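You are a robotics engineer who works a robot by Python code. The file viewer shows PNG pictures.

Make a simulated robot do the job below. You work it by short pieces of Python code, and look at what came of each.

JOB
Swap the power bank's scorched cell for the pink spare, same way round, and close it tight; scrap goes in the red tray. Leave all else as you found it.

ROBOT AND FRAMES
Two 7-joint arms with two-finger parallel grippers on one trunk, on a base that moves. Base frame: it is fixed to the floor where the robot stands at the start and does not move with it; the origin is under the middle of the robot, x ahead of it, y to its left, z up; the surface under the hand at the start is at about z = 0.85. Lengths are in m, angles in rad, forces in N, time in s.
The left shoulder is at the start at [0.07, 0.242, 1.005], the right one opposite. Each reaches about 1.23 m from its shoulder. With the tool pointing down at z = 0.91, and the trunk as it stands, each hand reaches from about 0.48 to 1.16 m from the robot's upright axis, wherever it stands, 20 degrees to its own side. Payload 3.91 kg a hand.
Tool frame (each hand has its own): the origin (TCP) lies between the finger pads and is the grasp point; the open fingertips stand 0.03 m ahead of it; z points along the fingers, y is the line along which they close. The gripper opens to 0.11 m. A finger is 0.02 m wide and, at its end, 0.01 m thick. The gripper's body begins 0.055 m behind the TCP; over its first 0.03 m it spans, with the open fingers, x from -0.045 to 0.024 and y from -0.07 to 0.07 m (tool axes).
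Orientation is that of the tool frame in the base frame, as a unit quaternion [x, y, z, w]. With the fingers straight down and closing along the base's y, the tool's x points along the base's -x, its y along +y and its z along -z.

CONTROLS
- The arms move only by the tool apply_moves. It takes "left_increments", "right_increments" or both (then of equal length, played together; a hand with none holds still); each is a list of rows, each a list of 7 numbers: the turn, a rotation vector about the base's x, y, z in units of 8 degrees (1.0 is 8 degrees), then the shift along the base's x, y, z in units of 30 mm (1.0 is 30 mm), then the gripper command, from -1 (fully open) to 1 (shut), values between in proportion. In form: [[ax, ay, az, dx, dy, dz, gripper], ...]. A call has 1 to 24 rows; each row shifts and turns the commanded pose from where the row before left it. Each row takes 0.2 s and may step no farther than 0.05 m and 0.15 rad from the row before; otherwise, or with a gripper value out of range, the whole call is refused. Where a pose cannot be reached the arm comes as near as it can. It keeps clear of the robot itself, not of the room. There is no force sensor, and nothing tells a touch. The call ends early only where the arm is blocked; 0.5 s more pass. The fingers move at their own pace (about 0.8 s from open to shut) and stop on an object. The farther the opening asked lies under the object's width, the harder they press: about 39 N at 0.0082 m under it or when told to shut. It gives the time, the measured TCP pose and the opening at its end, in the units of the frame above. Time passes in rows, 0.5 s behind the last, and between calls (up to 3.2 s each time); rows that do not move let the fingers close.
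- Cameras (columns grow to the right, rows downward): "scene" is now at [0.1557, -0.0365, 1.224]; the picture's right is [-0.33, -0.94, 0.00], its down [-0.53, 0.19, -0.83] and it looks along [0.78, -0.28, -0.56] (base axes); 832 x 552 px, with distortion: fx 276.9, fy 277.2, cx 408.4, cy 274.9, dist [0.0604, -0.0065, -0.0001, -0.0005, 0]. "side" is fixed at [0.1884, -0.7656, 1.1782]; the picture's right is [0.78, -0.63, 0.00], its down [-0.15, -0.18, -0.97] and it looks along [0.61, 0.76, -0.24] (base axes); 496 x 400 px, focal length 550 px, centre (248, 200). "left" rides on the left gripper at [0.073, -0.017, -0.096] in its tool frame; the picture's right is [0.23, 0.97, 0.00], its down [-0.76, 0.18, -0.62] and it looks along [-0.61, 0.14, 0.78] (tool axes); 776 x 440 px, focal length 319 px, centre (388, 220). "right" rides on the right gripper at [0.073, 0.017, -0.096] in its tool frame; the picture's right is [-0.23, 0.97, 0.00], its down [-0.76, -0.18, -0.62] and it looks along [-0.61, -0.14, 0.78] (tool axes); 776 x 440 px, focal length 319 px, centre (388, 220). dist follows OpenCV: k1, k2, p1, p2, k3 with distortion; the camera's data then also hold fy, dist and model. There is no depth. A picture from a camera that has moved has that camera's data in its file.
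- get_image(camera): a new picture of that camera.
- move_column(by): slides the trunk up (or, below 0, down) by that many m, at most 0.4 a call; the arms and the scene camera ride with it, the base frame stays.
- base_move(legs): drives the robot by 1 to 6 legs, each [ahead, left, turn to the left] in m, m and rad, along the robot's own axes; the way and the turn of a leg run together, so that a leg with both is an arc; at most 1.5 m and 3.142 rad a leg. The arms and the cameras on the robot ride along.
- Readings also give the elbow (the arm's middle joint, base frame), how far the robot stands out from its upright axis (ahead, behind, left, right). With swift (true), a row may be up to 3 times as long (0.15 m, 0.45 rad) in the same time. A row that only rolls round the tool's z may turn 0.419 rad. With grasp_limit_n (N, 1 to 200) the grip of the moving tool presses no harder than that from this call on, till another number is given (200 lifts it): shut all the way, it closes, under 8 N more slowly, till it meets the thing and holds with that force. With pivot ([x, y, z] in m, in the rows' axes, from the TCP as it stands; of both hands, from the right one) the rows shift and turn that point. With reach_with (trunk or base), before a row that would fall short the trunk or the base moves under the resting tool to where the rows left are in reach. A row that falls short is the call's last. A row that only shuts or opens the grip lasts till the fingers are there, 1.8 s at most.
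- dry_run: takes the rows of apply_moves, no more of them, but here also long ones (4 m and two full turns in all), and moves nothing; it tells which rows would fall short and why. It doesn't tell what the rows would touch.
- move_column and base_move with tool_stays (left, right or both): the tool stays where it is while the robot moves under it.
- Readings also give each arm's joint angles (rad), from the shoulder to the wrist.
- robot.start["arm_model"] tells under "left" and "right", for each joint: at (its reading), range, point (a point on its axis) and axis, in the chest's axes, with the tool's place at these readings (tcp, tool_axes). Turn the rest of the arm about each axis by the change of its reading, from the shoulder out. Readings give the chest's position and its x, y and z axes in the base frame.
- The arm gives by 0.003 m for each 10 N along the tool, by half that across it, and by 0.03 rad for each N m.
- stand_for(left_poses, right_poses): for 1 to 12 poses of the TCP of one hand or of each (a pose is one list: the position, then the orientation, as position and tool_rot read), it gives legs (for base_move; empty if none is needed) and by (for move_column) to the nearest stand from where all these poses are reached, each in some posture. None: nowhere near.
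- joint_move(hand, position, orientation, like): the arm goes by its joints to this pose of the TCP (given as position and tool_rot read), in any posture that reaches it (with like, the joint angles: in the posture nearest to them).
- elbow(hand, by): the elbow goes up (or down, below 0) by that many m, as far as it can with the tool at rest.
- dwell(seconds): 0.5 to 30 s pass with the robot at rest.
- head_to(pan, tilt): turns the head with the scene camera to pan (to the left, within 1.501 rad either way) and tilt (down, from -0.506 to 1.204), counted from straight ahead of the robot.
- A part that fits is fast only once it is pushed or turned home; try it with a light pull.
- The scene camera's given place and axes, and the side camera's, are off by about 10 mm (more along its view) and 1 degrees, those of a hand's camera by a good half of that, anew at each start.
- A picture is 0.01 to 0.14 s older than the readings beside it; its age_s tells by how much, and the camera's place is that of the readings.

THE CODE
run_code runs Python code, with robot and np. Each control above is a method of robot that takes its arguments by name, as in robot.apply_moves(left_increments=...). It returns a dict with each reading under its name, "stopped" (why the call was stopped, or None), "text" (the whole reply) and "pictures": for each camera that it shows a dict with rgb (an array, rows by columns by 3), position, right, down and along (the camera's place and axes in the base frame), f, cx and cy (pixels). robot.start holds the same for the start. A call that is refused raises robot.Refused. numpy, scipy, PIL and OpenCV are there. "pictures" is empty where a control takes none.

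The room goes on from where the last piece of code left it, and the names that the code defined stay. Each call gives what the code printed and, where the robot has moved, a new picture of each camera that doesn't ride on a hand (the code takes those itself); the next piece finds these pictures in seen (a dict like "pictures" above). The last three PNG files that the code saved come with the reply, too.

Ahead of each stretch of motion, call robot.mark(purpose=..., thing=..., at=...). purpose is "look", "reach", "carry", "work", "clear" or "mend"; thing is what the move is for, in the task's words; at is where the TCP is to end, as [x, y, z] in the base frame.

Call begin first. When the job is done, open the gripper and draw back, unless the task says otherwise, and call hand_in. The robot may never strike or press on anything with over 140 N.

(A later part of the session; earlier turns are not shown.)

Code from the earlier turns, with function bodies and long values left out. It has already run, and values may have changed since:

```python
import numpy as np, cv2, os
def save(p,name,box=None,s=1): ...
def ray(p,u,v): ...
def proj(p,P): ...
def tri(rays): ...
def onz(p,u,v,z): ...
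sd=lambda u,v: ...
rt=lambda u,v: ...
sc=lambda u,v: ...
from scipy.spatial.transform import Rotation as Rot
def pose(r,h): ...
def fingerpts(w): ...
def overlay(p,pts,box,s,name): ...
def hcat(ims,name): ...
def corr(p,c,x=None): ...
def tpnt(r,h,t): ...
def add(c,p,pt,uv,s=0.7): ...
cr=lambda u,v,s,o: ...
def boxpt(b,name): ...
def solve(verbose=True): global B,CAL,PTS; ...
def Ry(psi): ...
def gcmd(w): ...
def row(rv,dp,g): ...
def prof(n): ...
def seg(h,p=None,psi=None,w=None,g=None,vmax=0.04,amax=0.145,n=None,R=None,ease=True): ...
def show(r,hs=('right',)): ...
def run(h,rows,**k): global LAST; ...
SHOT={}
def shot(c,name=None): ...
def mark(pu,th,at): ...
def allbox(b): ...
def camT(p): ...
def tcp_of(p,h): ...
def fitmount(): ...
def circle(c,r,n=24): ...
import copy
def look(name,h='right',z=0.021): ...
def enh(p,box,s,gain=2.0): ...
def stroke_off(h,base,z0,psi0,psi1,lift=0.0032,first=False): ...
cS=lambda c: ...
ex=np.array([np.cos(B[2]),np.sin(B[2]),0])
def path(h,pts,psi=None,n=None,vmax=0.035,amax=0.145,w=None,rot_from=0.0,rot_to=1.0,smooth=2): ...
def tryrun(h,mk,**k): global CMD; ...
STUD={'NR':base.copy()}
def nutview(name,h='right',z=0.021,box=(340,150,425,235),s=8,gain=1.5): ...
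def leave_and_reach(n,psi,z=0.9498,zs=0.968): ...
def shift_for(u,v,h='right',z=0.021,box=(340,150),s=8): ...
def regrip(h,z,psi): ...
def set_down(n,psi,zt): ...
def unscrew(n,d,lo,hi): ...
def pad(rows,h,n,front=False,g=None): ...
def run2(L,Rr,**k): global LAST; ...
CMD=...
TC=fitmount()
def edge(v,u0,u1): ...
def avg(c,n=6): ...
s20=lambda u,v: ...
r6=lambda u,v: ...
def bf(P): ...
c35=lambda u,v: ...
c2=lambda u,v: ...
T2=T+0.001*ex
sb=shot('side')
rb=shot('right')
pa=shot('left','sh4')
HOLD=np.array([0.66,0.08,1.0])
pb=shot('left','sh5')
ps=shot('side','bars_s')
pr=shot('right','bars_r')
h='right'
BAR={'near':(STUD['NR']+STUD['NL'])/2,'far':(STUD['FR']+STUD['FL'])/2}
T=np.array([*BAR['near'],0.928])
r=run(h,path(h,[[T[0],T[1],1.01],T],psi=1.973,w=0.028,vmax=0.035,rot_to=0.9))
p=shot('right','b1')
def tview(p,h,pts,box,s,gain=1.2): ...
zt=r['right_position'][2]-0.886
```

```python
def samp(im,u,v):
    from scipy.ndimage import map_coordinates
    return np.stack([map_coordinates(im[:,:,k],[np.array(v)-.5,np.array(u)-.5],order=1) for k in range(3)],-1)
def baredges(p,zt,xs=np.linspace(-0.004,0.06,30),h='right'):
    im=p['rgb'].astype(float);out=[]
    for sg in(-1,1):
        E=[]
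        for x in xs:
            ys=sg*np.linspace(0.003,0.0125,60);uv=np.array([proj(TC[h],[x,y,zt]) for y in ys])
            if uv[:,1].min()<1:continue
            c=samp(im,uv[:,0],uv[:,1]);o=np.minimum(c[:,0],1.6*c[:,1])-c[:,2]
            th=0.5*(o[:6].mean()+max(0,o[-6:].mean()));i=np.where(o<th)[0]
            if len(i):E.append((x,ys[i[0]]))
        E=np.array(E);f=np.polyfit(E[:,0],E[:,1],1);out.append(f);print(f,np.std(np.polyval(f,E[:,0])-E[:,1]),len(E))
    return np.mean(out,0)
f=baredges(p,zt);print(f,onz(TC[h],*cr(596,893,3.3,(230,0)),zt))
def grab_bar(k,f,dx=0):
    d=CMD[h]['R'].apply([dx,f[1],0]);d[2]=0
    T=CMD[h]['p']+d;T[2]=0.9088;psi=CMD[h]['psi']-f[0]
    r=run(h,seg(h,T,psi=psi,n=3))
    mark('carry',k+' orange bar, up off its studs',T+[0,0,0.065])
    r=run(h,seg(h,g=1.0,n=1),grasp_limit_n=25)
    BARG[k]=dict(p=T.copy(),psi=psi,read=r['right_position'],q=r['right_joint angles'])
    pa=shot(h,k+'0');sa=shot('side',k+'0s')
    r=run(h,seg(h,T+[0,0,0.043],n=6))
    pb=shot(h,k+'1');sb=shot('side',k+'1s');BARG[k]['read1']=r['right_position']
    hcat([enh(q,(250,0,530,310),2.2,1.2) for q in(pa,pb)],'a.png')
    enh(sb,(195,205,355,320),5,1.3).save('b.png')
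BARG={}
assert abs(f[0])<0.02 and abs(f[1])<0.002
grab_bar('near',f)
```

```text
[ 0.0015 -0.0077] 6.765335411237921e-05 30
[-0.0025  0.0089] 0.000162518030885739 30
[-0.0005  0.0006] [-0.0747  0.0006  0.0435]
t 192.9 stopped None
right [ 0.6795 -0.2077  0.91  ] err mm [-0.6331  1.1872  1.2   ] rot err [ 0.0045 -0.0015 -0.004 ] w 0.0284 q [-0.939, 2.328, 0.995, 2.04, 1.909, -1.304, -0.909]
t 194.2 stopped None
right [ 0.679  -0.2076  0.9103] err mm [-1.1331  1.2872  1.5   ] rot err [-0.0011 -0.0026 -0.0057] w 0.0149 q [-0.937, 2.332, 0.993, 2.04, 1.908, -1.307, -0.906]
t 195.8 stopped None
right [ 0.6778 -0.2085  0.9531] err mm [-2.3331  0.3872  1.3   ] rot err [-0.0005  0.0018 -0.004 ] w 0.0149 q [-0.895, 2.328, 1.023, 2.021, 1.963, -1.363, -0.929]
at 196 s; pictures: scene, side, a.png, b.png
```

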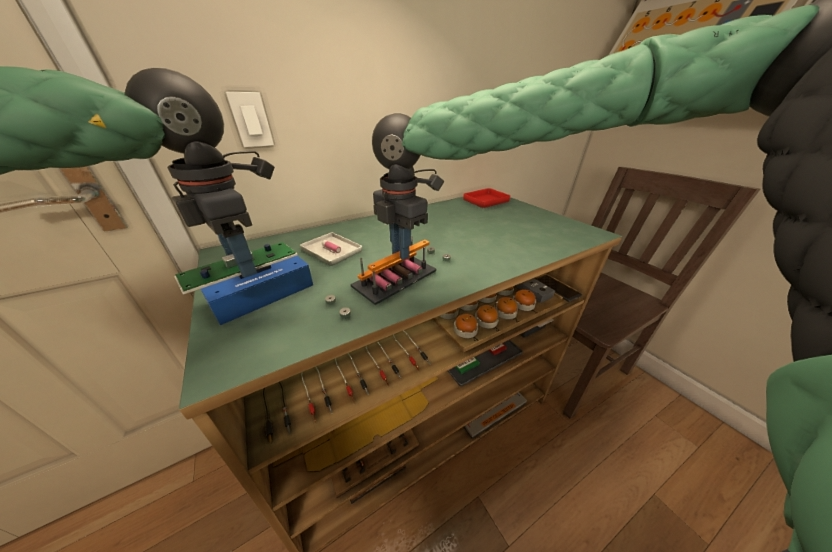

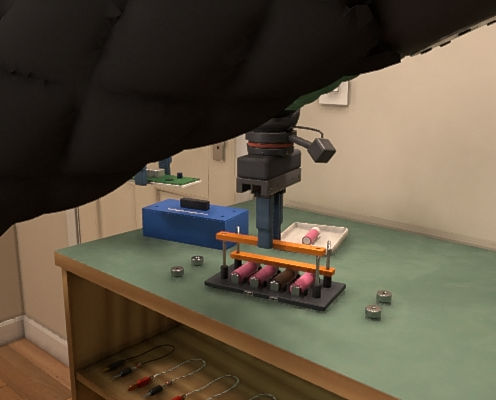

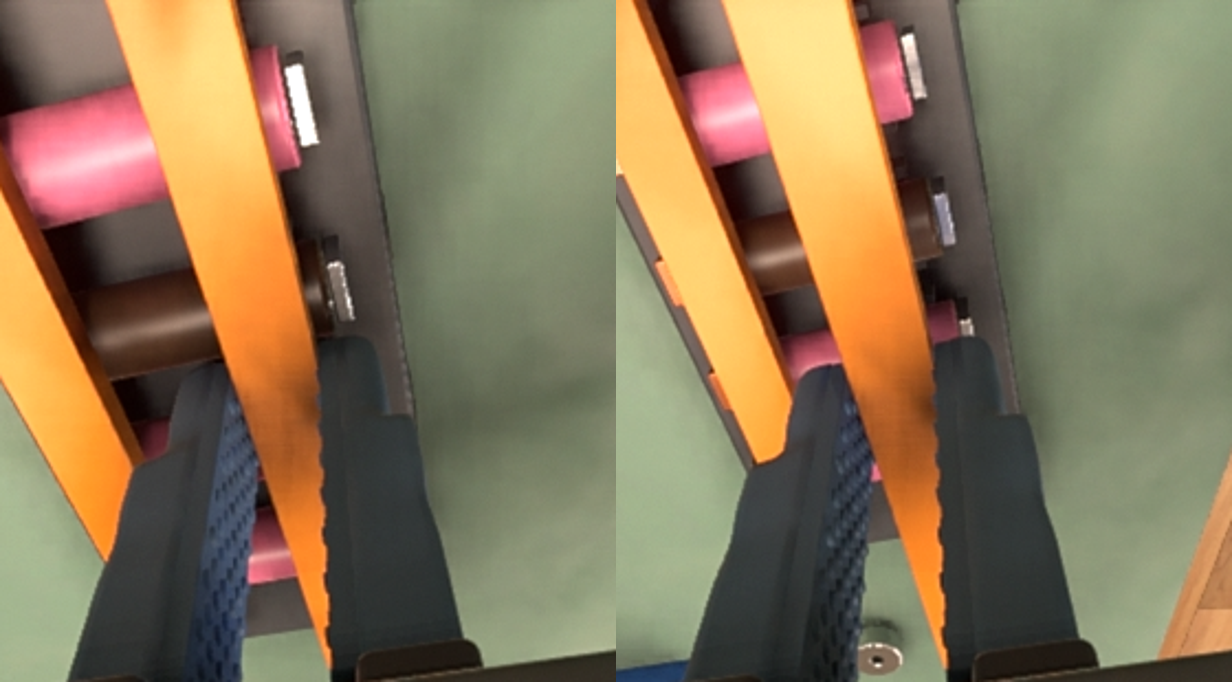

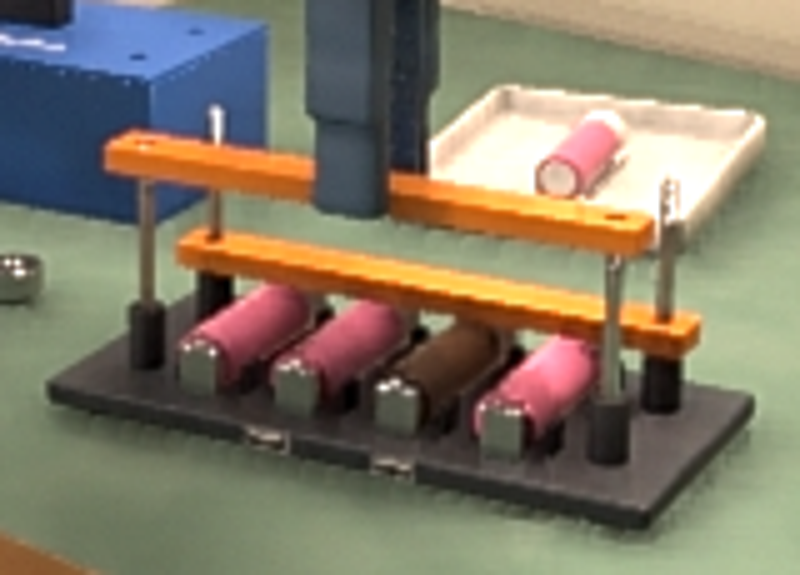

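```python
def lay_bar(k,off):
    T=BARG[k]['p'];Q=T+off*ex;Q[2]=0.8810
    mark('carry',k+' orange bar, onto the table',Q)
    r=run(h,seg(h,T+[0,0,0.056],n=2)+path(h,[T+[0,0,0.068],[Q[0],Q[1],T[2]+0.068],Q+[0,0,0.007]],vmax=0.028)+seg(h,Q,n=2))
    BARG[k]['table']=Q.copy();BARG[k]['table_read']=r['right_position']
    return r
r=lay_bar('near',-0.057)
pa=shot(h,'near2')
assert r['right_position'][2]-CMD[h]['p'][2]>0.0008
c=CMD[h]['p'].copy()
mark('clear','let go of the near bar',c+[0,0,0.03])
r=run(h,seg(h,c+[0,0,0.0007],w=0.028,n=2))
pb=shot(h,'near3')
T=np.array([*BAR['far'],0.928])+BARG['near']['p']*[1,1,0]-np.r_[BAR['near'],0]
mark('reach','far orange bar',[*T[:2],0.91])
r=run(h,path(h,[[c[0],c[1],0.945],[T[0],T[1],0.945],T],vmax=0.03))
p=shot(h,'b2');zt=r['right_position'][2]-0.886
f=baredges(p,zt);print(f)
hcat([enh(q,(250,0,530,310),1.5,1.2) for q in(pa,pb)]+[tview(p,h,[[x,y,zt] for x in(-.082,-.04,0,.04,.06) for y in(-.008,.008)]+[[x,0,zt] for x in(-.074,.074)],(280,0,480,310),3.3)],'a.png')
```

```text
t 198.5 stopped None
right [ 0.6265 -0.231   0.8839] err mm [-1.268   0.4017  2.9   ] rot err [-0.0005  0.0018 -0.004 ] w 0.0149 q [-0.867, 2.269, 0.89, 2.169, 1.876, -1.25, -0.871]
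t 199.2 stopped None
right [ 0.6266 -0.2313  0.8839] err mm [-1.168   0.1017  2.2   ] rot err [-0.0005  0.0018 -0.004 ] w 0.0281 q [-0.866, 2.267, 0.89, 2.168, 1.878, -1.251, -0.874]
t 201.0 stopped None
right [ 0.7174 -0.1919  0.9301] err mm [-0.3043  1.3292  2.1   ] rot err [-0.0022  0.0029 -0.004 ] w 0.0281 q [-0.906, 2.41, 0.962, 1.939, 1.981, -1.293, -0.967]
[ 0.0015 -0.0092] 0.0001330504034760762 30
[-0.0038  0.0074] 0.0001631838879612116 30
[-0.0011 -0.0009]
at 201 s; pictures: scene, side, a.png
```

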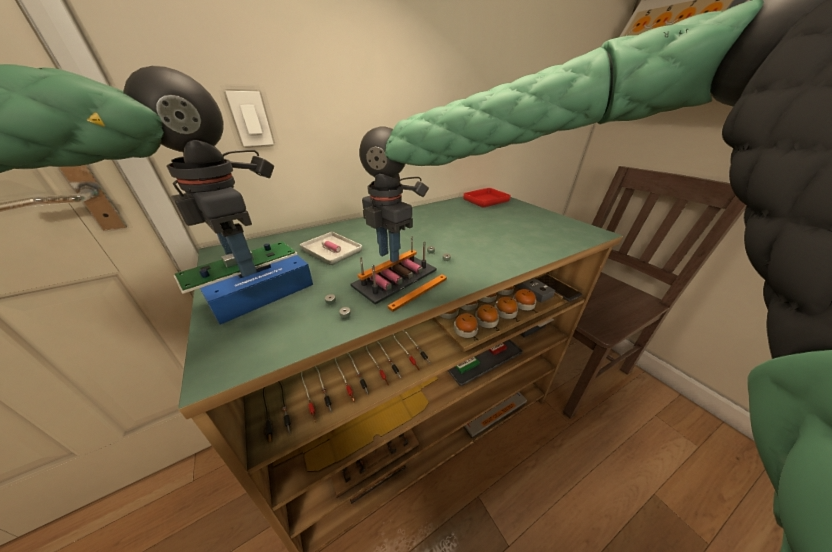

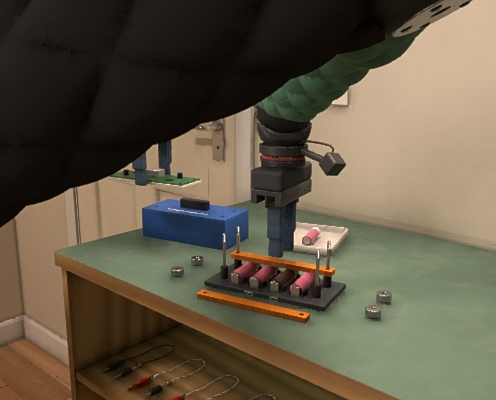

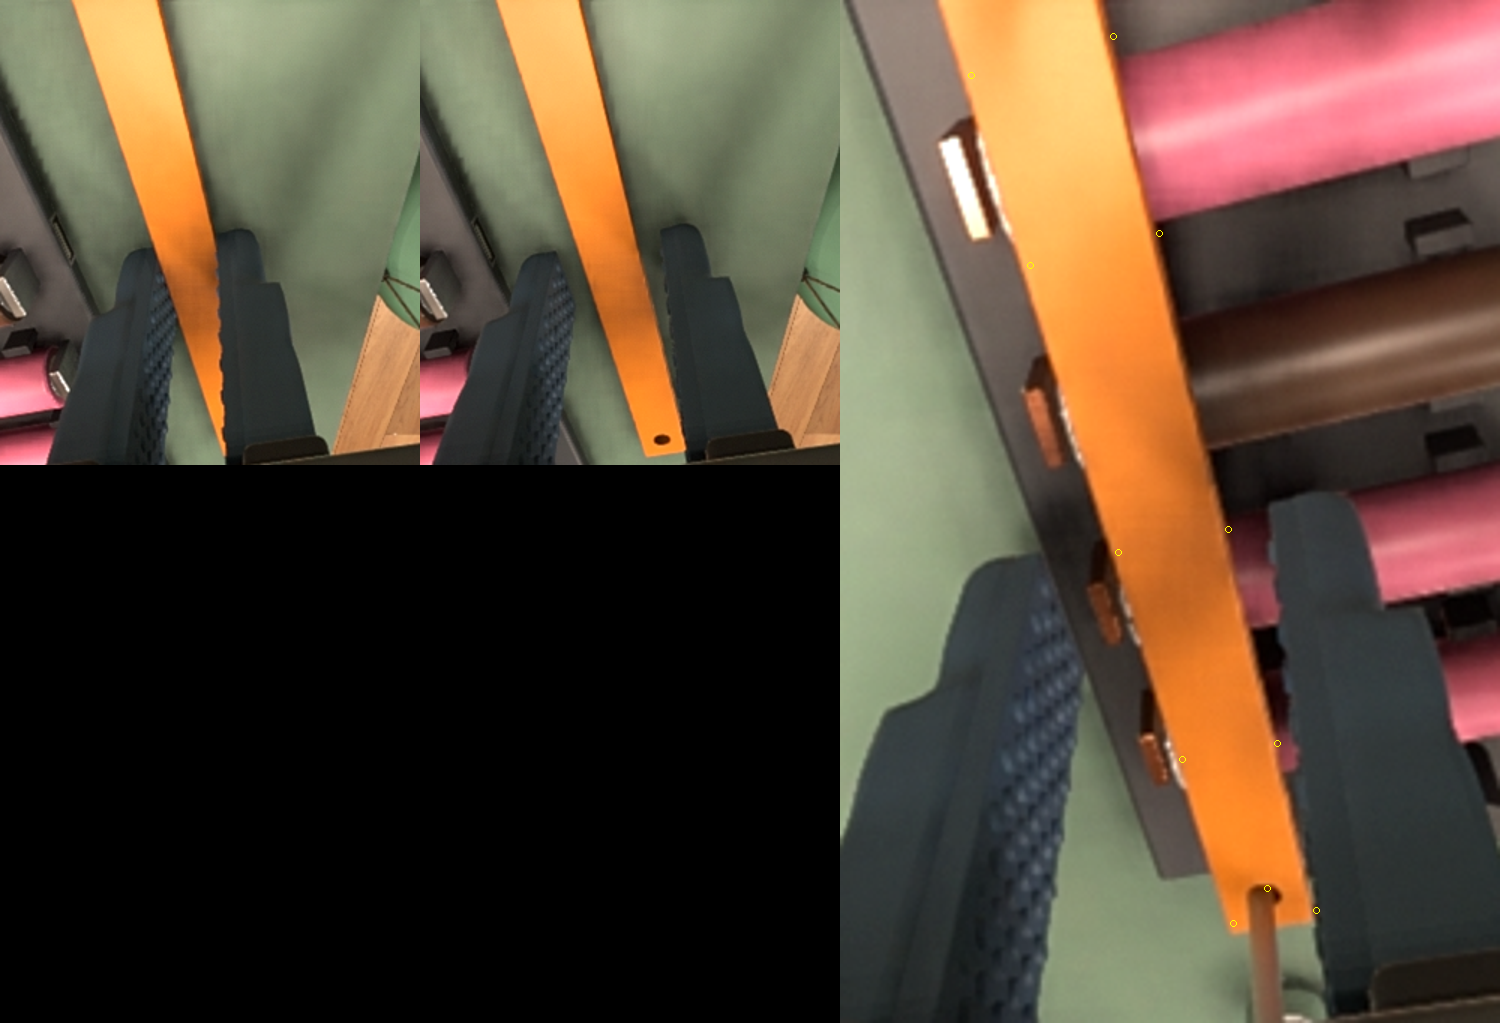

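```python
grab_bar('far',np.array([f[0],-0.0013]),dx=-0.0004)
r=lay_bar('far',0.062)
pa=shot(h,'far2')
enh(pa,(200,0,776,310),2.4,1.2).save('c.png')
```

```text
t 202.0 stopped None
right [ 0.7178 -0.191   0.9109] err mm [-0.9436  1.3517  2.1   ] rot err [-0.0005  0.0018 -0.0051] w 0.0281 q [-0.925, 2.414, 0.946, 1.944, 1.96, -1.267, -0.96]
t 203.3 stopped None
right [ 0.7176 -0.1914  0.9099] err mm [-1.1436  0.9517  1.1   ] rot err [-0.0033  0.0013 -0.0051] w 0.015 q [-0.925, 2.417, 0.946, 1.944, 1.958, -1.265, -0.96]
t 204.9 stopped None
right [ 0.7169 -0.1915  0.9534] err mm [-1.8436  0.8517  1.6   ] rot err [ 0.     -0.001  -0.0051] w 0.015 q [-0.878, 2.417, 0.967, 1.927, 2.011, -1.314, -0.981]
t 207.6 stopped None
right [ 0.7729 -0.1682  0.8838] err mm [-2.8021 -0.3378  2.8   ] rot err [-0.0005  0.0018 -0.0051] w 0.015 q [-1.004, 2.505, 0.953, 1.81, 1.962, -1.237, -1.002]
at 208 s; pictures: scene, side, a.png, b.png, c.png
```

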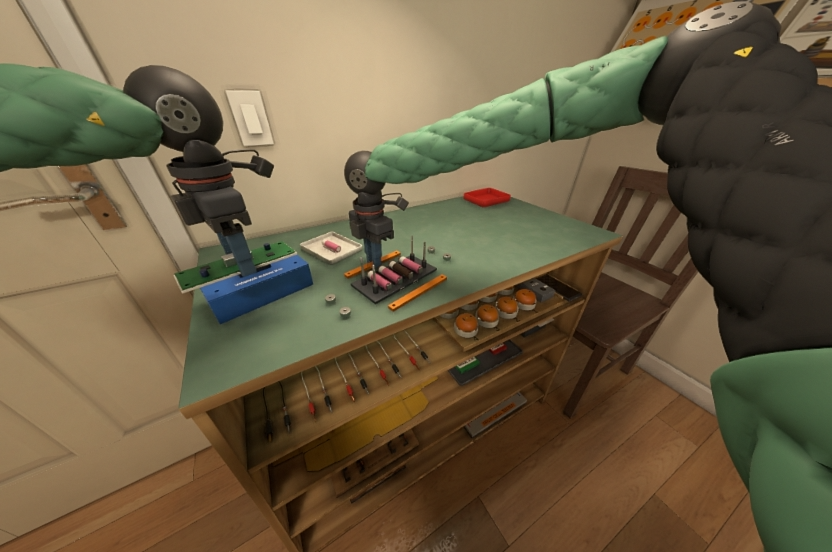

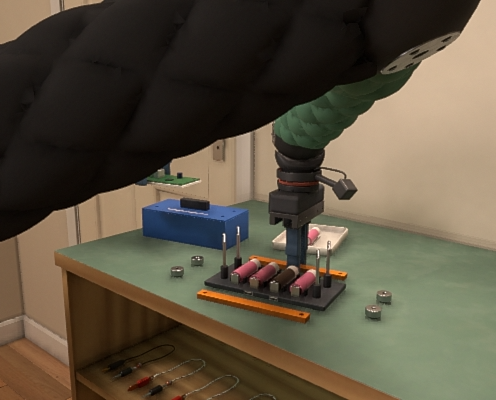

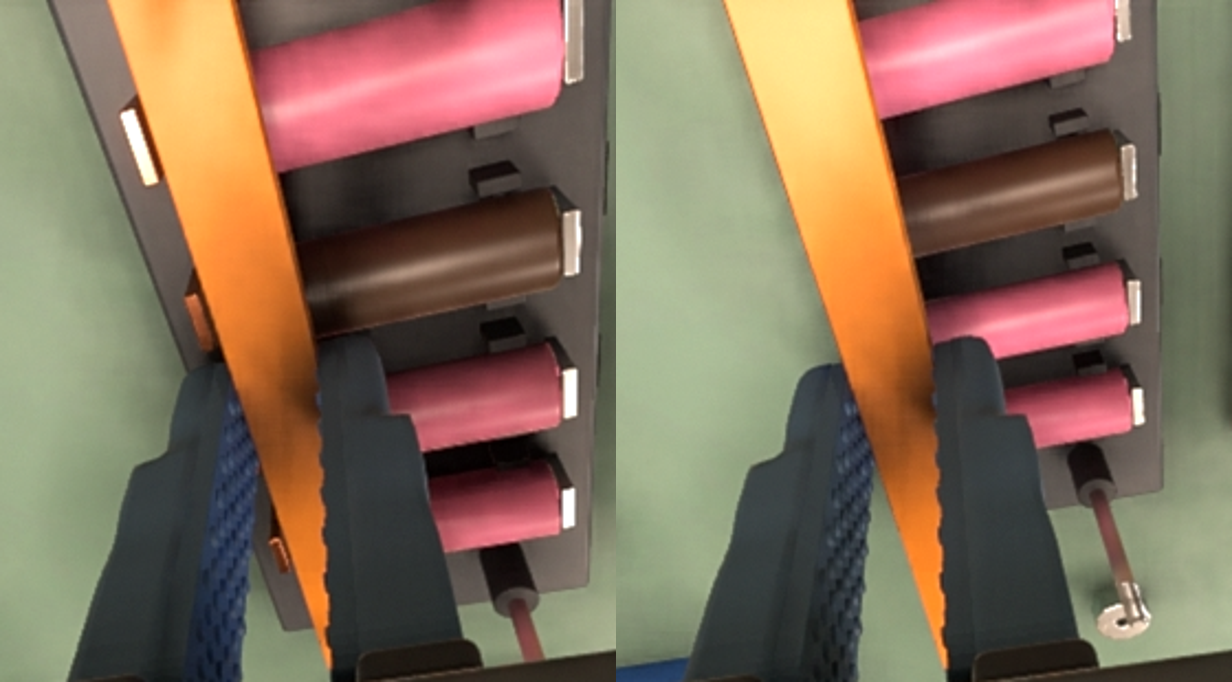

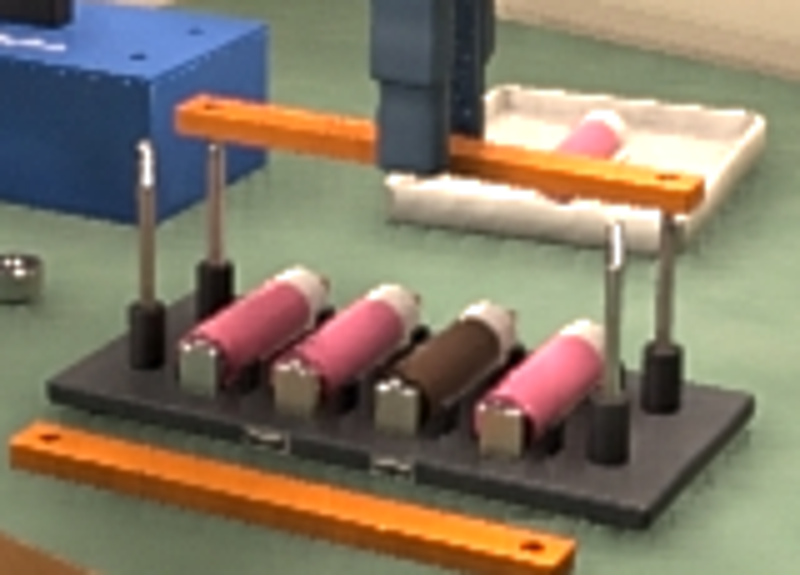

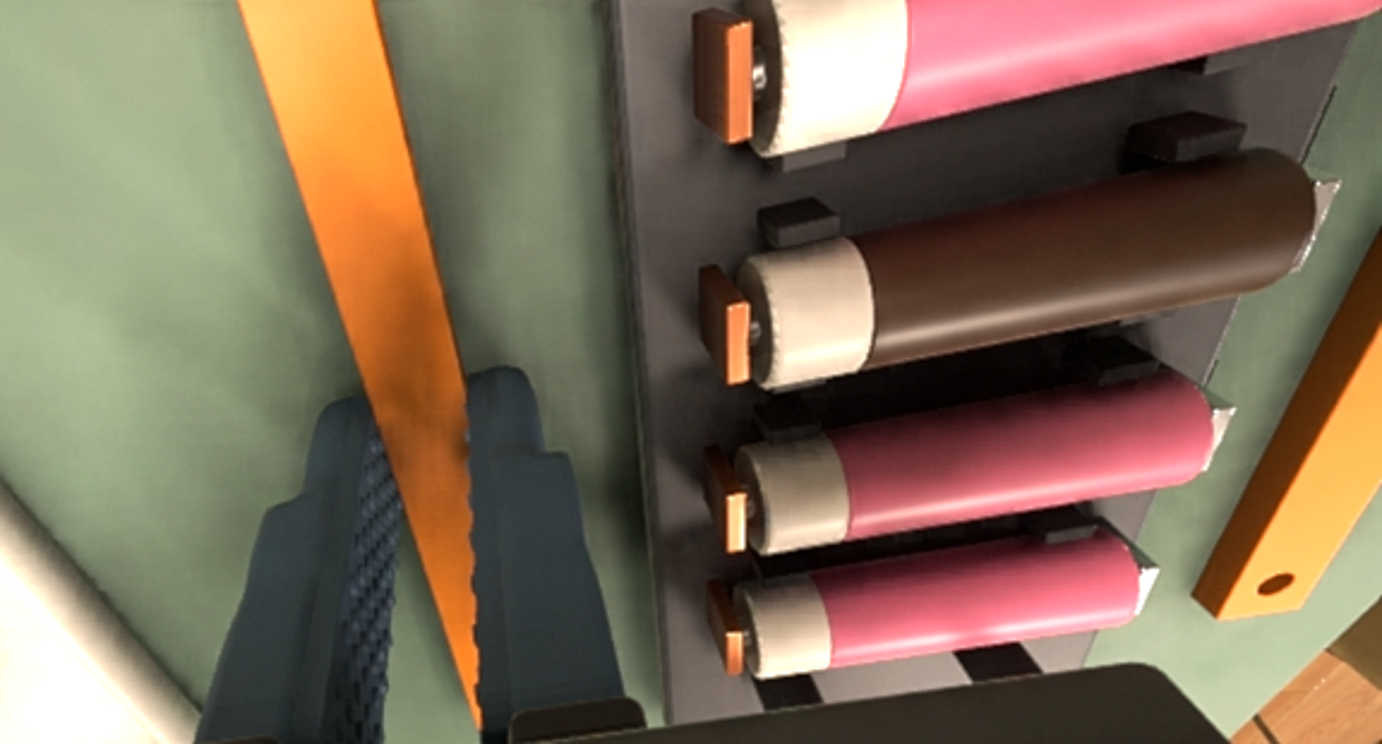

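```python
c=CMD[h]['p'].copy()
mark('clear','let go of the far bar',c+[0,0,0.03])
r=run(h,seg(h,c+[0,0,0.0007],w=0.028,n=2))
pb=shot(h,'far3')
CC=(BARG['near']['p']+BARG['far']['p'])/2
yaw=0.403;ex2=np.array([np.cos(yaw),np.sin(yaw),0]);ey2=np.array([-ex2[1],ex2[0],0])
T=CC-0.016*ey2;T[2]=0.913
mark('reach','scorched cell',[*T[:2],0.893])
rows=seg(h,c+[0,0,0.018],n=1)+path(h,[[c[0],c[1],0.945],[T[0],T[1],0.945],T],psi=yaw,w=0.0215,vmax=0.03,rot_to=0.92)
r=run(h,rows)
p=shot(h,'c1');zt=r['right_position'][2]-0.868
def cellpts(zt,x0=0,y0=0): return [[x0+x,y0+y,zt] for x in(-.0325,-.016,0,.016,.0325) for y in(-.009,.009)]+[[x0+x,y0,zt-0.009] for x in(-.0325,0,.0325)]
tview(p,h,cellpts(zt),(240,40,520,290),4).save('a.png')
```

```text
t 208.3 stopped None
right [ 0.7729 -0.1682  0.8843] err mm [-2.8021 -0.3378  2.6   ] rot err [-0.0005  0.0018 -0.0051] w 0.0279 q [-1.004, 2.505, 0.955, 1.808, 1.963, -1.239, -1.004]
t 211.5 stopped None
right [ 0.7056 -0.2145  0.9141] err mm [-0.1132  0.8377  1.1   ] rot err [ 0.0001 -0.0024 -0.0106] w 0.0209 q [-0.785, 2.442, 0.768, 1.979, 2.035, -1.161, 0.552]
at 212 s; pictures: scene, side, a.png
```

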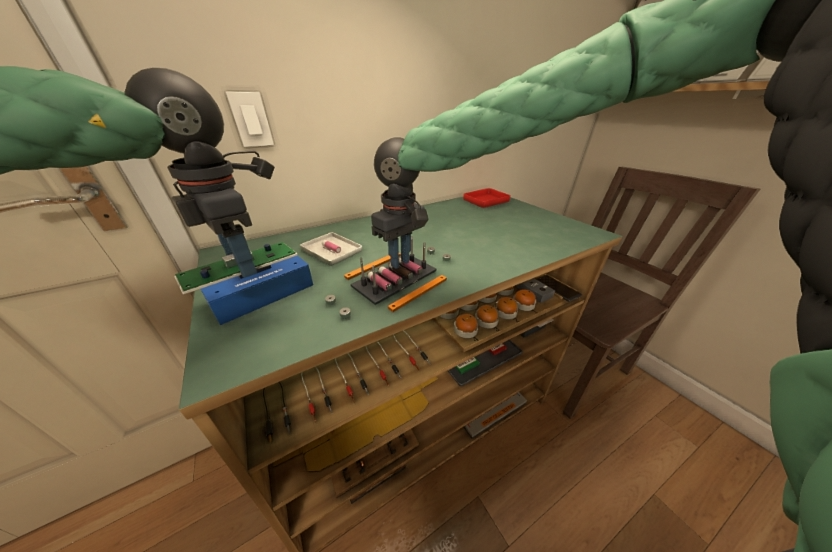

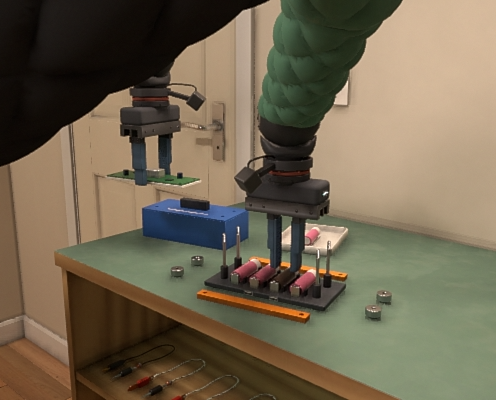

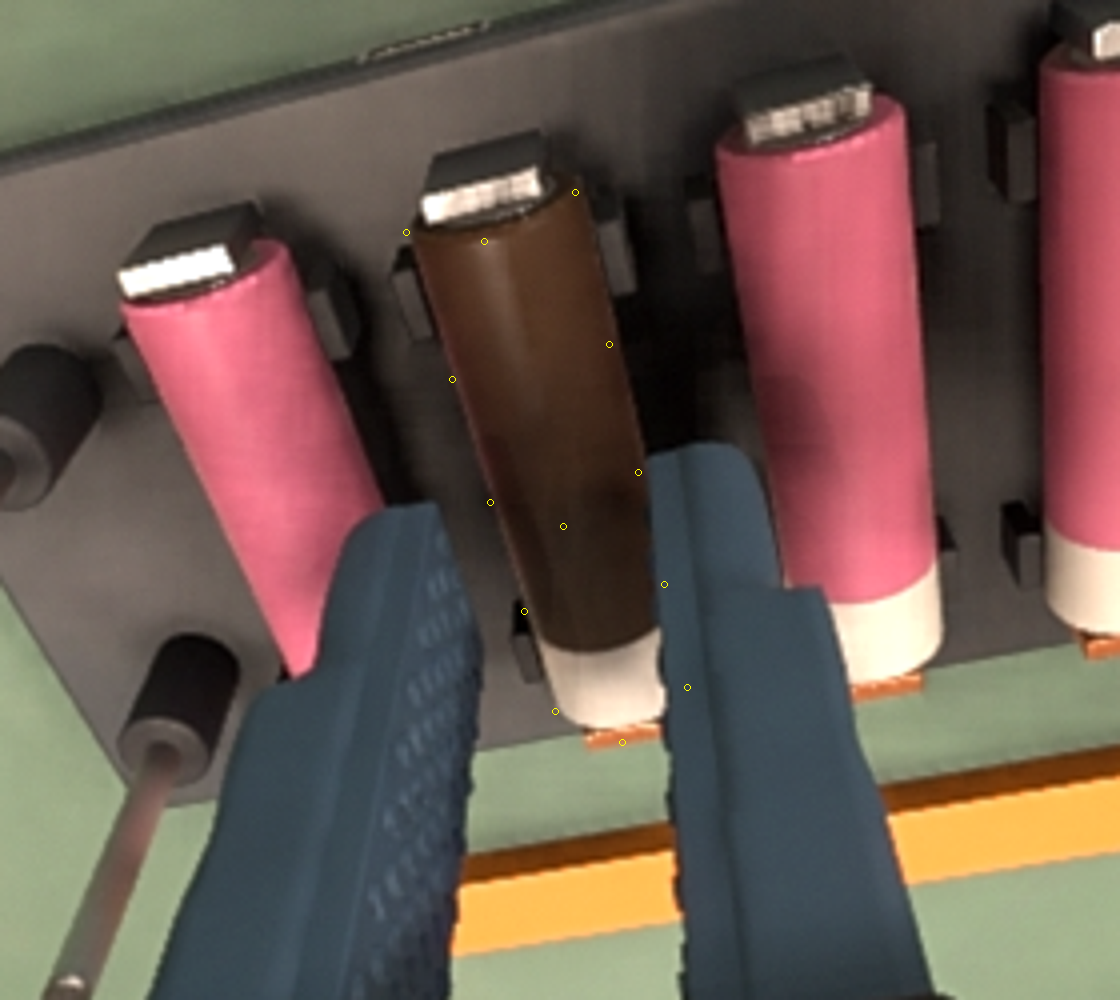

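```python
c4=lambda u,v:cr(u,v,4,(240,40))
def cyl_y(cam,uv,zt,side,rad=0.009):
    # axis along tool x at depth zt: y of the axis from one silhouette pixel
    o,d=ray(cam,*uv);n=np.array([d[2],-d[1]]);n/=np.linalg.norm(n)
    y=o[1]+(-side*rad-n[1]*(zt-o[2]))/n[0]
    t=((np.array([y,zt])-o[1:])@d[1:])/(d[1:]@d[1:])
    return o[0]+t*d[0],y
for uv,sd_ in[((415,237),-1),((460,379),-1),((497,500),-1),((542,655),-1),((586,192),1),((619,344),1),((644,465),1)]:
    print(np.round(cyl_y(TC[h],c4(*uv),zt,sd_),4))
for uv in[(483,196),(628,737),(178,271),(808,112),(885,687)]:print('tab',onz(TC[h],*c4(*uv),zt-0.006))
for uv in[(490,232),(620,727),(600,648)]:print('top',onz(TC[h],*c4(*uv),zt-0.009))
```

```text
[0.0324 0.0009]
[0.0165 0.001 ]
[0.0011 0.001 ]
[-0.0218  0.0006]
[0.0321 0.0011]
[0.0156 0.001 ]
[0.0005 0.0008]
tab [0.0358 0.0006 0.0401]
tab [-0.0342  0.0004  0.0401]
tab [ 0.0357 -0.0315  0.0401]
tab [0.0364 0.0324 0.0401]
tab [-0.0335  0.034   0.0401]
top [0.0333 0.0008 0.0371]
top [-0.03    0.0002  0.0371]
top [-0.0174  0.0004  0.0371]
at 212 s; pictures: none, as the robot has not moved
```

```python
d=CMD[h]['R'].apply([0.0008,0.0008,0]);d[2]=0
T=CMD[h]['p']+d
r=run(h,seg(h,T-[0,0,0.005],n=1)+seg(h,[T[0],T[1],0.8930],n=4))
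pa=shot(h,'c2')
assert r['right_position'][2]-CMD[h]['p'][2]<0.003
CELL=dict(p=CMD[h]['p'].copy(),psi=yaw)
mark('work','pull the scorched cell out of its holder',CELL['p']+[0,0,0.02])
r=run(h,seg(h,g=1.0,n=1),grasp_limit_n=200)
CELL['read']=r['right_position'];CELL['q']=r['right_joint angles']
pb=shot(h,'c3');sa=shot('side','c3s')
r=run(h,seg(h,CELL['p']+[0,0,0.006],n=3))
pc=shot(h,'c4');sb=shot('side')
hcat([enh(q,(260,40,500,300),2.1,1.3) for q in(pa,pb,pc)],'a.png')
hcat([enh(k,(195,215,355,320),4.6,1.3) for k in(sa,sb)],'b.png')
```

```text
t 212.8 stopped None
right [ 0.705  -0.2146  0.8954] err mm [0.3365 0.3155 2.4   ] rot err [-0.0003 -0.0005 -0.0086] w 0.0209 q [-0.805, 2.445, 0.756, 1.99, 2.012, -1.133, 0.564]
t 213.4 stopped None
right [ 0.7051 -0.2148  0.8957] err mm [0.4365 0.1155 2.7   ] rot err [-0.0003 -0.0005 -0.0086] w 0.0165 q [-0.805, 2.445, 0.756, 1.988, 2.014, -1.133, 0.562]
t 214.4 stopped None
right [ 0.7048 -0.2156  0.8992] err mm [ 0.1365 -0.6845  0.2   ] rot err [-0.0003 -0.0005 -0.0086] w 0.0165 q [-0.798, 2.443, 0.757, 1.988, 2.021, -1.14, 0.559]
at 214 s; pictures: scene, side, a.png, b.png
```

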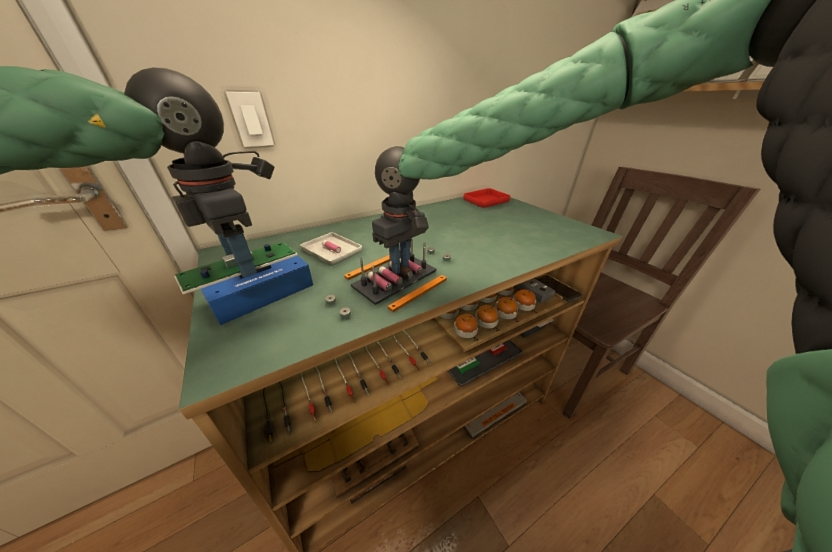

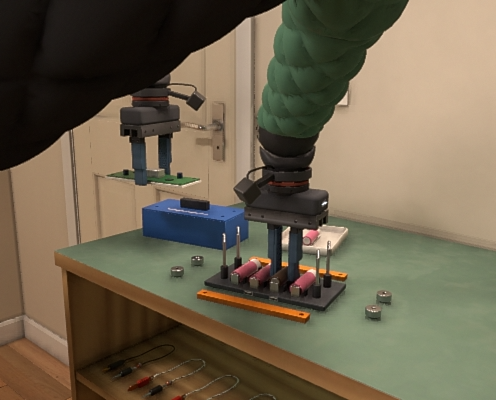

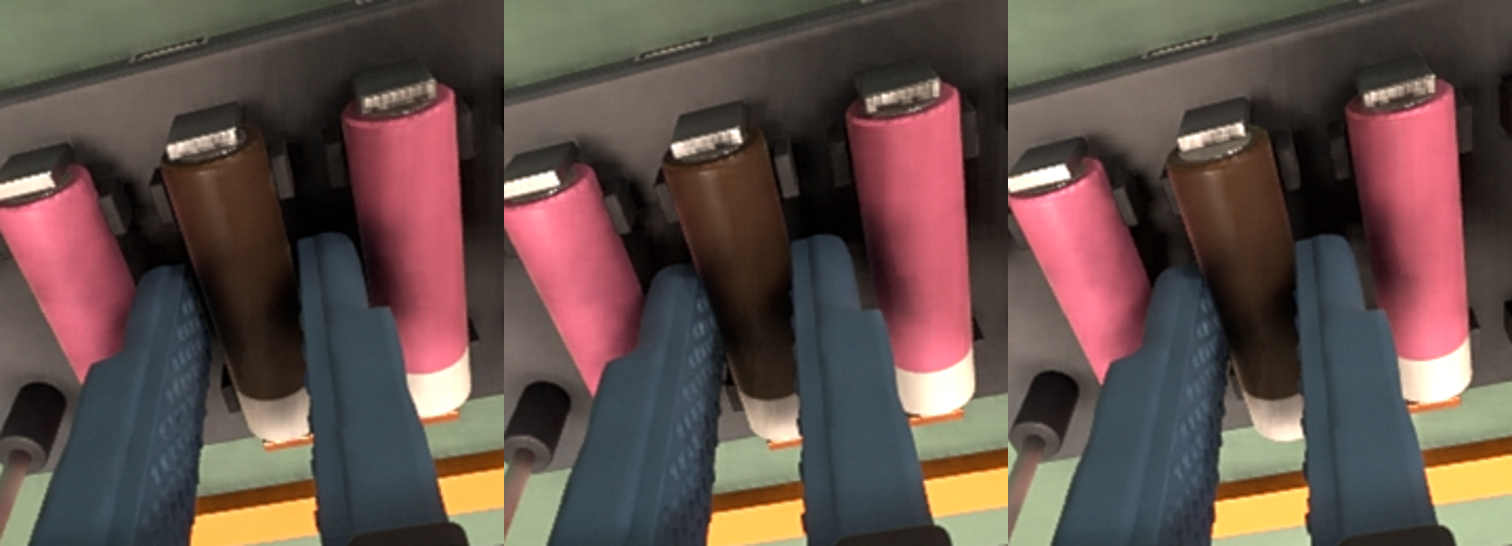

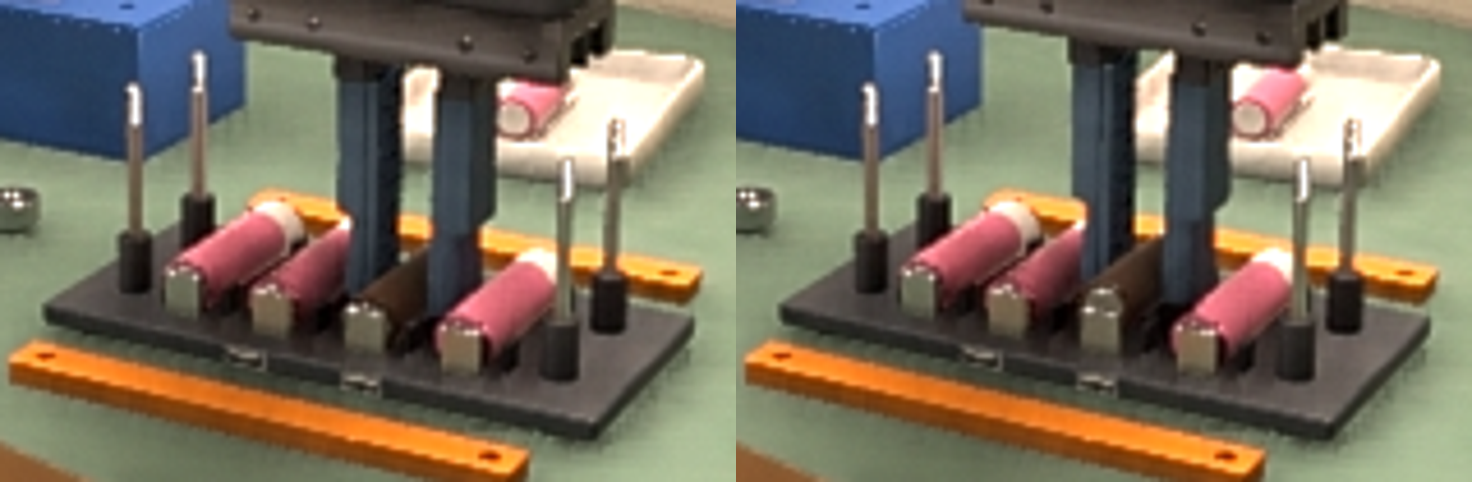

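```python
mark('carry','scorched cell',CELL['p']+[0,0,0.02])
r=run(h,seg(h,CELL['p']+[0,0,0.02],n=2))
pd=shot(h,'c5');CELL['read_up']=r['right_position']
pc=shot('scene');enh(pc,(455,180,520,215),14,1.2).save('a.png')
enh(pd,(260,40,500,300),3,1.3).save('b.png')
red=[onz(cS('scene'),280+uv[0]/5,170+uv[1]/5,0.865) for uv in [(917,125),(1043,92),(1150,128),(1015,165)]];print(np.array(red),np.mean(red,0))
for uv in[(622,236),(492,194)]:print(onz(cS('scene'),*uv,0.851))
q=corr(SHOT['open_r'][1],'right');print([onz(q,u/1.5,v/1.5,0.865) for u,v in[(135,487),(298,480)]])
RT=np.mean(red,0)
P=CMD[h]['p']
for psi in (0.403,-0.5):
  print(robot.dry_run(right_increments=[row([0,0,0],[0,0,0.07],1),row([0,0,psi-yaw],RT+[0,0,0.04]-P-[0,0,0.07],1)])['text'])
print(robot.stand_for(right_poses=[[*RT[:2],0.89,*Ry(0).as_quat()]])['text'])
```

```text
t 215.3 stopped None
right [ 0.7034 -0.2149  0.916 ] err mm [-1.2635  0.0155  3.    ] rot err [-0.0003 -0.0005 -0.0086] w 0.0165 q [-0.778, 2.442, 0.766, 1.983, 2.039, -1.161, 0.552]
[[ 1.1411 -0.6322  0.865 ]
 [ 1.1761 -0.7719  0.865 ]
 [ 1.0639 -0.795   0.865 ]
 [ 1.0324 -0.6532  0.865 ]] [ 1.1034 -0.7131  0.865 ]
[ 0.6706 -0.885   0.851 ]
[ 1.1442 -0.7698  0.851 ]
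[array([ 1.072 , -0.7943,  0.865 ]), array([ 1.0343, -0.645 ,  0.865 ])]
right hand would fall short: row 2 (row 2: joint 1, 2 at its end (1 is at the shoulder); short by 0.16 m and 0.0 rad; no clear posture reaches the last pose from here; it does with the base 0.2 m ahead and 0.0 to the left; with reach_with the robot looks for a place from which the rows are in reach)
right hand would fall short: row 2 (row 2: joint 1, 2 at its end (1 is at the shoulder); short by 0.16 m and 0.227 rad; no clear posture reaches the last pose from here; it does with the base 0.2 m ahead and 0.0 to the left; with reach_with the robot looks for a place from which the rows are in reach)
legs: [[0.225, -0.3, 0.0]]
by: 0.0
at 215 s; pictures: scene, side, a.png, b.png
```

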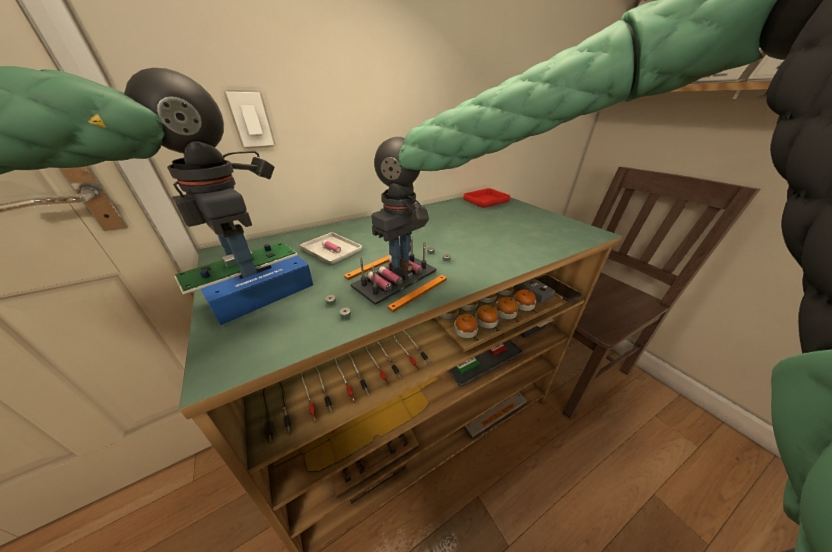

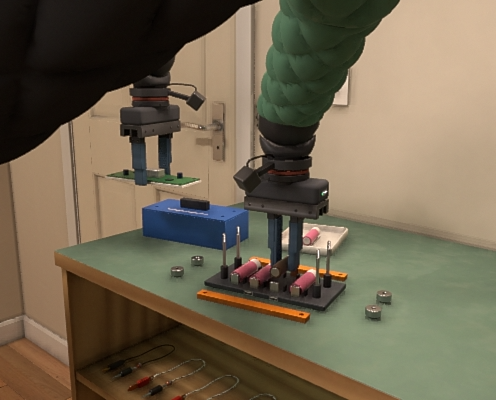

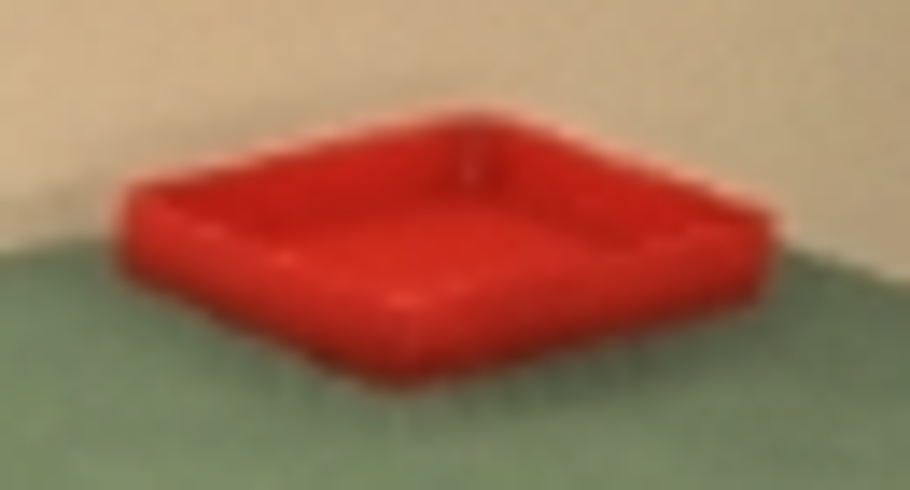

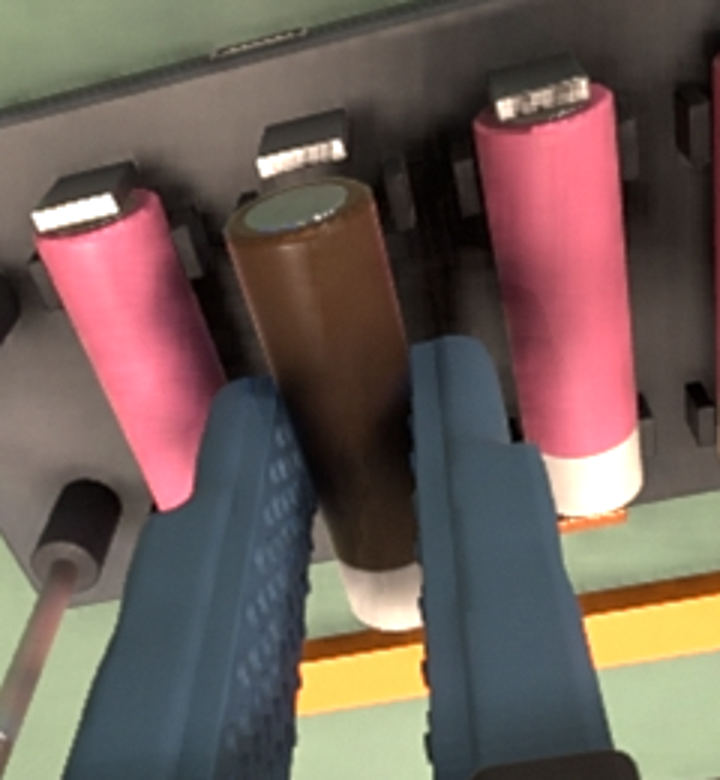

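```python
sC=corr(pc,'scene');c14=lambda u,v:cr(u,v,14,(455,180))
bot=onz(sC,*c14(400,394),0.851);print('near bottom',bot)
o,d=ray(sC,*c14(405,300));t=np.linalg.norm(bot[:2]-o[:2])/np.linalg.norm(d[:2]);print('rim',o+t*d)
print(tri([ray(sC,*c14(405,300)),ray(q,298/1.5,482/1.5)]),tri([ray(sC,*c14(778,212)),ray(q,136/1.5,487/1.5)]))
zr=0.873
red=np.array([onz(sC,*c14(*uv),zr) for uv in[(405,300),(122,188),(475,108),(778,212)]]);print(red,red.mean(0))
# room corner and shelf
w0=np.array([1.035,0.26]);wd=np.array([0.158,-0.987])
for uv in[(575,160),(579,90)]:
    o,d=ray(sC,*uv);s=np.linalg.solve(np.column_stack([d[:2],-wd]),w0-o[:2]);print(o+s[0]*d)
print('floor wall',onz(sC,650,368,0),onz(sC,830,478,0))
RT=red.mean(0)
az=np.arctan2(RT[1]+0.242,RT[0]-0.07);print(az)
def tilted(th,az=az): return Rot.from_rotvec(-th*np.array([-np.sin(az),np.cos(az),0]))*Ry(az+np.pi/2)
for th in(0.35,0.45,0.55,0.65,0.75):
    sv=copy.deepcopy(CMD);Rt=tilted(th)
    Pc=np.array([RT[0],RT[1],0.868]);T=Pc-Rt.apply([0,0,0.027])
    rows=seg(h,CMD[h]['p']+[0,0,0.07],n=2)+seg(h,T+[0,0,0.06],R=Rt,n=16)+seg(h,T,n=3)
    print(th,Rt.apply([0,0,1]),robot.dry_run(right_increments=rows)['text'][:260]);CMD=sv
```

```text
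near bottom [ 1.0201 -0.6484  0.851 ]
rim [ 1.0215 -0.6464  0.8761]
(array([ 1.0008, -0.6303,  0.8859]), [0.0014, 0.0014]) (array([ 1.0496, -0.7799,  0.8754]), [0.0027, 0.0027])
[[ 1.0289 -0.6517  0.873 ]
 [ 1.1386 -0.6294  0.873 ]
 [ 1.1643 -0.7623  0.873 ]
 [ 1.0509 -0.7841  0.873 ]] [ 1.0957 -0.7069  0.873 ]
[ 1.2891 -1.327   0.9057]
[ 1.2684 -1.1981  1.1889]
floor wall [ 0.6571 -1.5284  0.    ] [ 0.1333 -1.6336  0.    ]
-0.4255529611738105
0.35 [ 0.3123 -0.1416 -0.9394] right hand would fall short: row 17, 18, 20 (row 17: joint 1, 2 at its end (1 is at the shoulder); short by 0.031 m and 0.035 rad; no clear posture reaches the last pose from here; it does with the base 0.1 m ahead and 0.0 to the left; it does with the tool tu
0.45 [ 0.3962 -0.1796 -0.9004] right hand would fall short: row 17, 18, 20 (row 17: joint 1, 2 at its end (1 is at the shoulder); short by 0.006 m and 0.0 rad; another posture of the arm reaches the last pose; with reach_with the robot looks for a place from which the rows are in reach)
0.55 [ 0.4761 -0.2158 -0.8525] right hand would fall short: row 19, 20 (row 19: joint 1, 2 at its end (1 is at the shoulder); short by 0.008 m and 0.0 rad; another posture of the arm reaches the last pose; with reach_with the robot looks for a place from which the rows are in reach)
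0.65 [ 0.5512 -0.2498 -0.7961] every row is in reach
0.75 [ 0.6208 -0.2814 -0.7317] every row is in reach
at 215 s; pictures: scene, side
```

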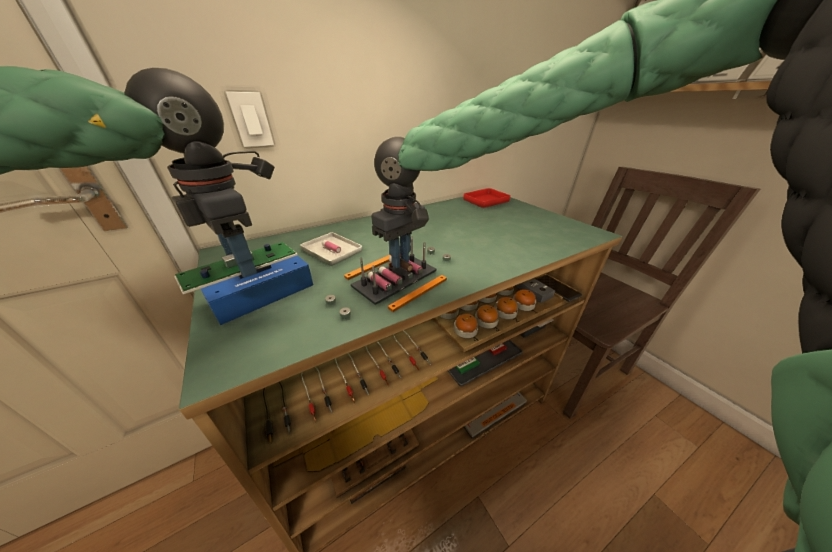

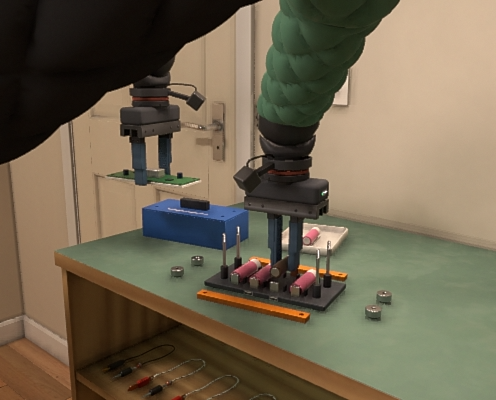

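```python
def pathR(h,pts,R1,n,rot_from=0.0,rot_to=1.0,w=None,psi=None):
    c=CMD[h];Ra=c['R'];rv=(R1*Ra.inv()).as_rotvec()
    P=np.array([c['p']]+[np.array(q,float) for q in pts])
    for _ in range(2):
        Q=[P[0]]
        for i in range(len(P)-1):
            a,b=P[i],P[i+1]
            if i>0:Q.append(.75*a+.25*b)
            if i<len(P)-2:Q.append(.25*a+.75*b)
        Q.append(P[-1]);P=np.array(Q)
    s=np.r_[0,np.cumsum(np.linalg.norm(np.diff(P,axis=0),axis=1))];rows=[]
    for u in prof(n):
        q=[np.interp(u*s[-1],s,P[:,k]) for k in range(3)]
        f=np.clip((u-rot_from)/(rot_to-rot_from),0,1)
        rows+=seg(h,p=q,R=Rot.from_rotvec(rv*f)*Ra,n=1,w=w)
    if psi is not None:c['psi']=psi
    return rows
Rt=tilted(0.63);Pc=np.array([1.086,-0.699,0.8705]);TR=Pc-Rt.apply([0,0,0.027])
sv=copy.deepcopy(CMD);c=CMD[h]['p'].copy()
rows=seg(h,c+[0,0,0.03],n=1)+pathR(h,[c+[0,0,0.08],c+[0.06,-0.07,0.08],TR+[-0.02,0.01,0.08],TR+[0,0,0.04]],Rt,19,rot_from=0.1,rot_to=0.9)
sv2=copy.deepcopy(CMD);test=rows+seg(h,TR,n=3);CMD=sv2
t=robot.dry_run(right_increments=test)['text'];print(t)
if 'every' in t:
    mark('carry','scorched cell to the red tray',TR)
    r=run(h,rows);print(r['right_elbow'])
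    p=shot(h,'t1');pc=shot('scene')
    pts=[Pc+[0,0,-0.016]]+list(np.array([onz(sC,*c14(*uv),0.876) for uv in[(405,300),(122,188),(475,108),(778,212)]]))
    hcat([overlay(corr(p,h),pts,(100,0,700,330),1.6,None),enh(pc,(450,150,540,220),7,1.2)],'a.png')
else: CMD=sv
```

```text
every row is in reach
t 219.7 stopped None
right [ 1.0704 -0.6914  0.935 ] err mm [-1.1118  1.0332  2.6833] rot err [-0.0004 -0.0029 -0.0075] w 0.0165 q [-1.122, 2.428, 0.695, 0.852, 1.911, -0.812, -1.068]
[0.466, -0.5794, 1.1642]
at 220 s; pictures: scene, side, a.png
```

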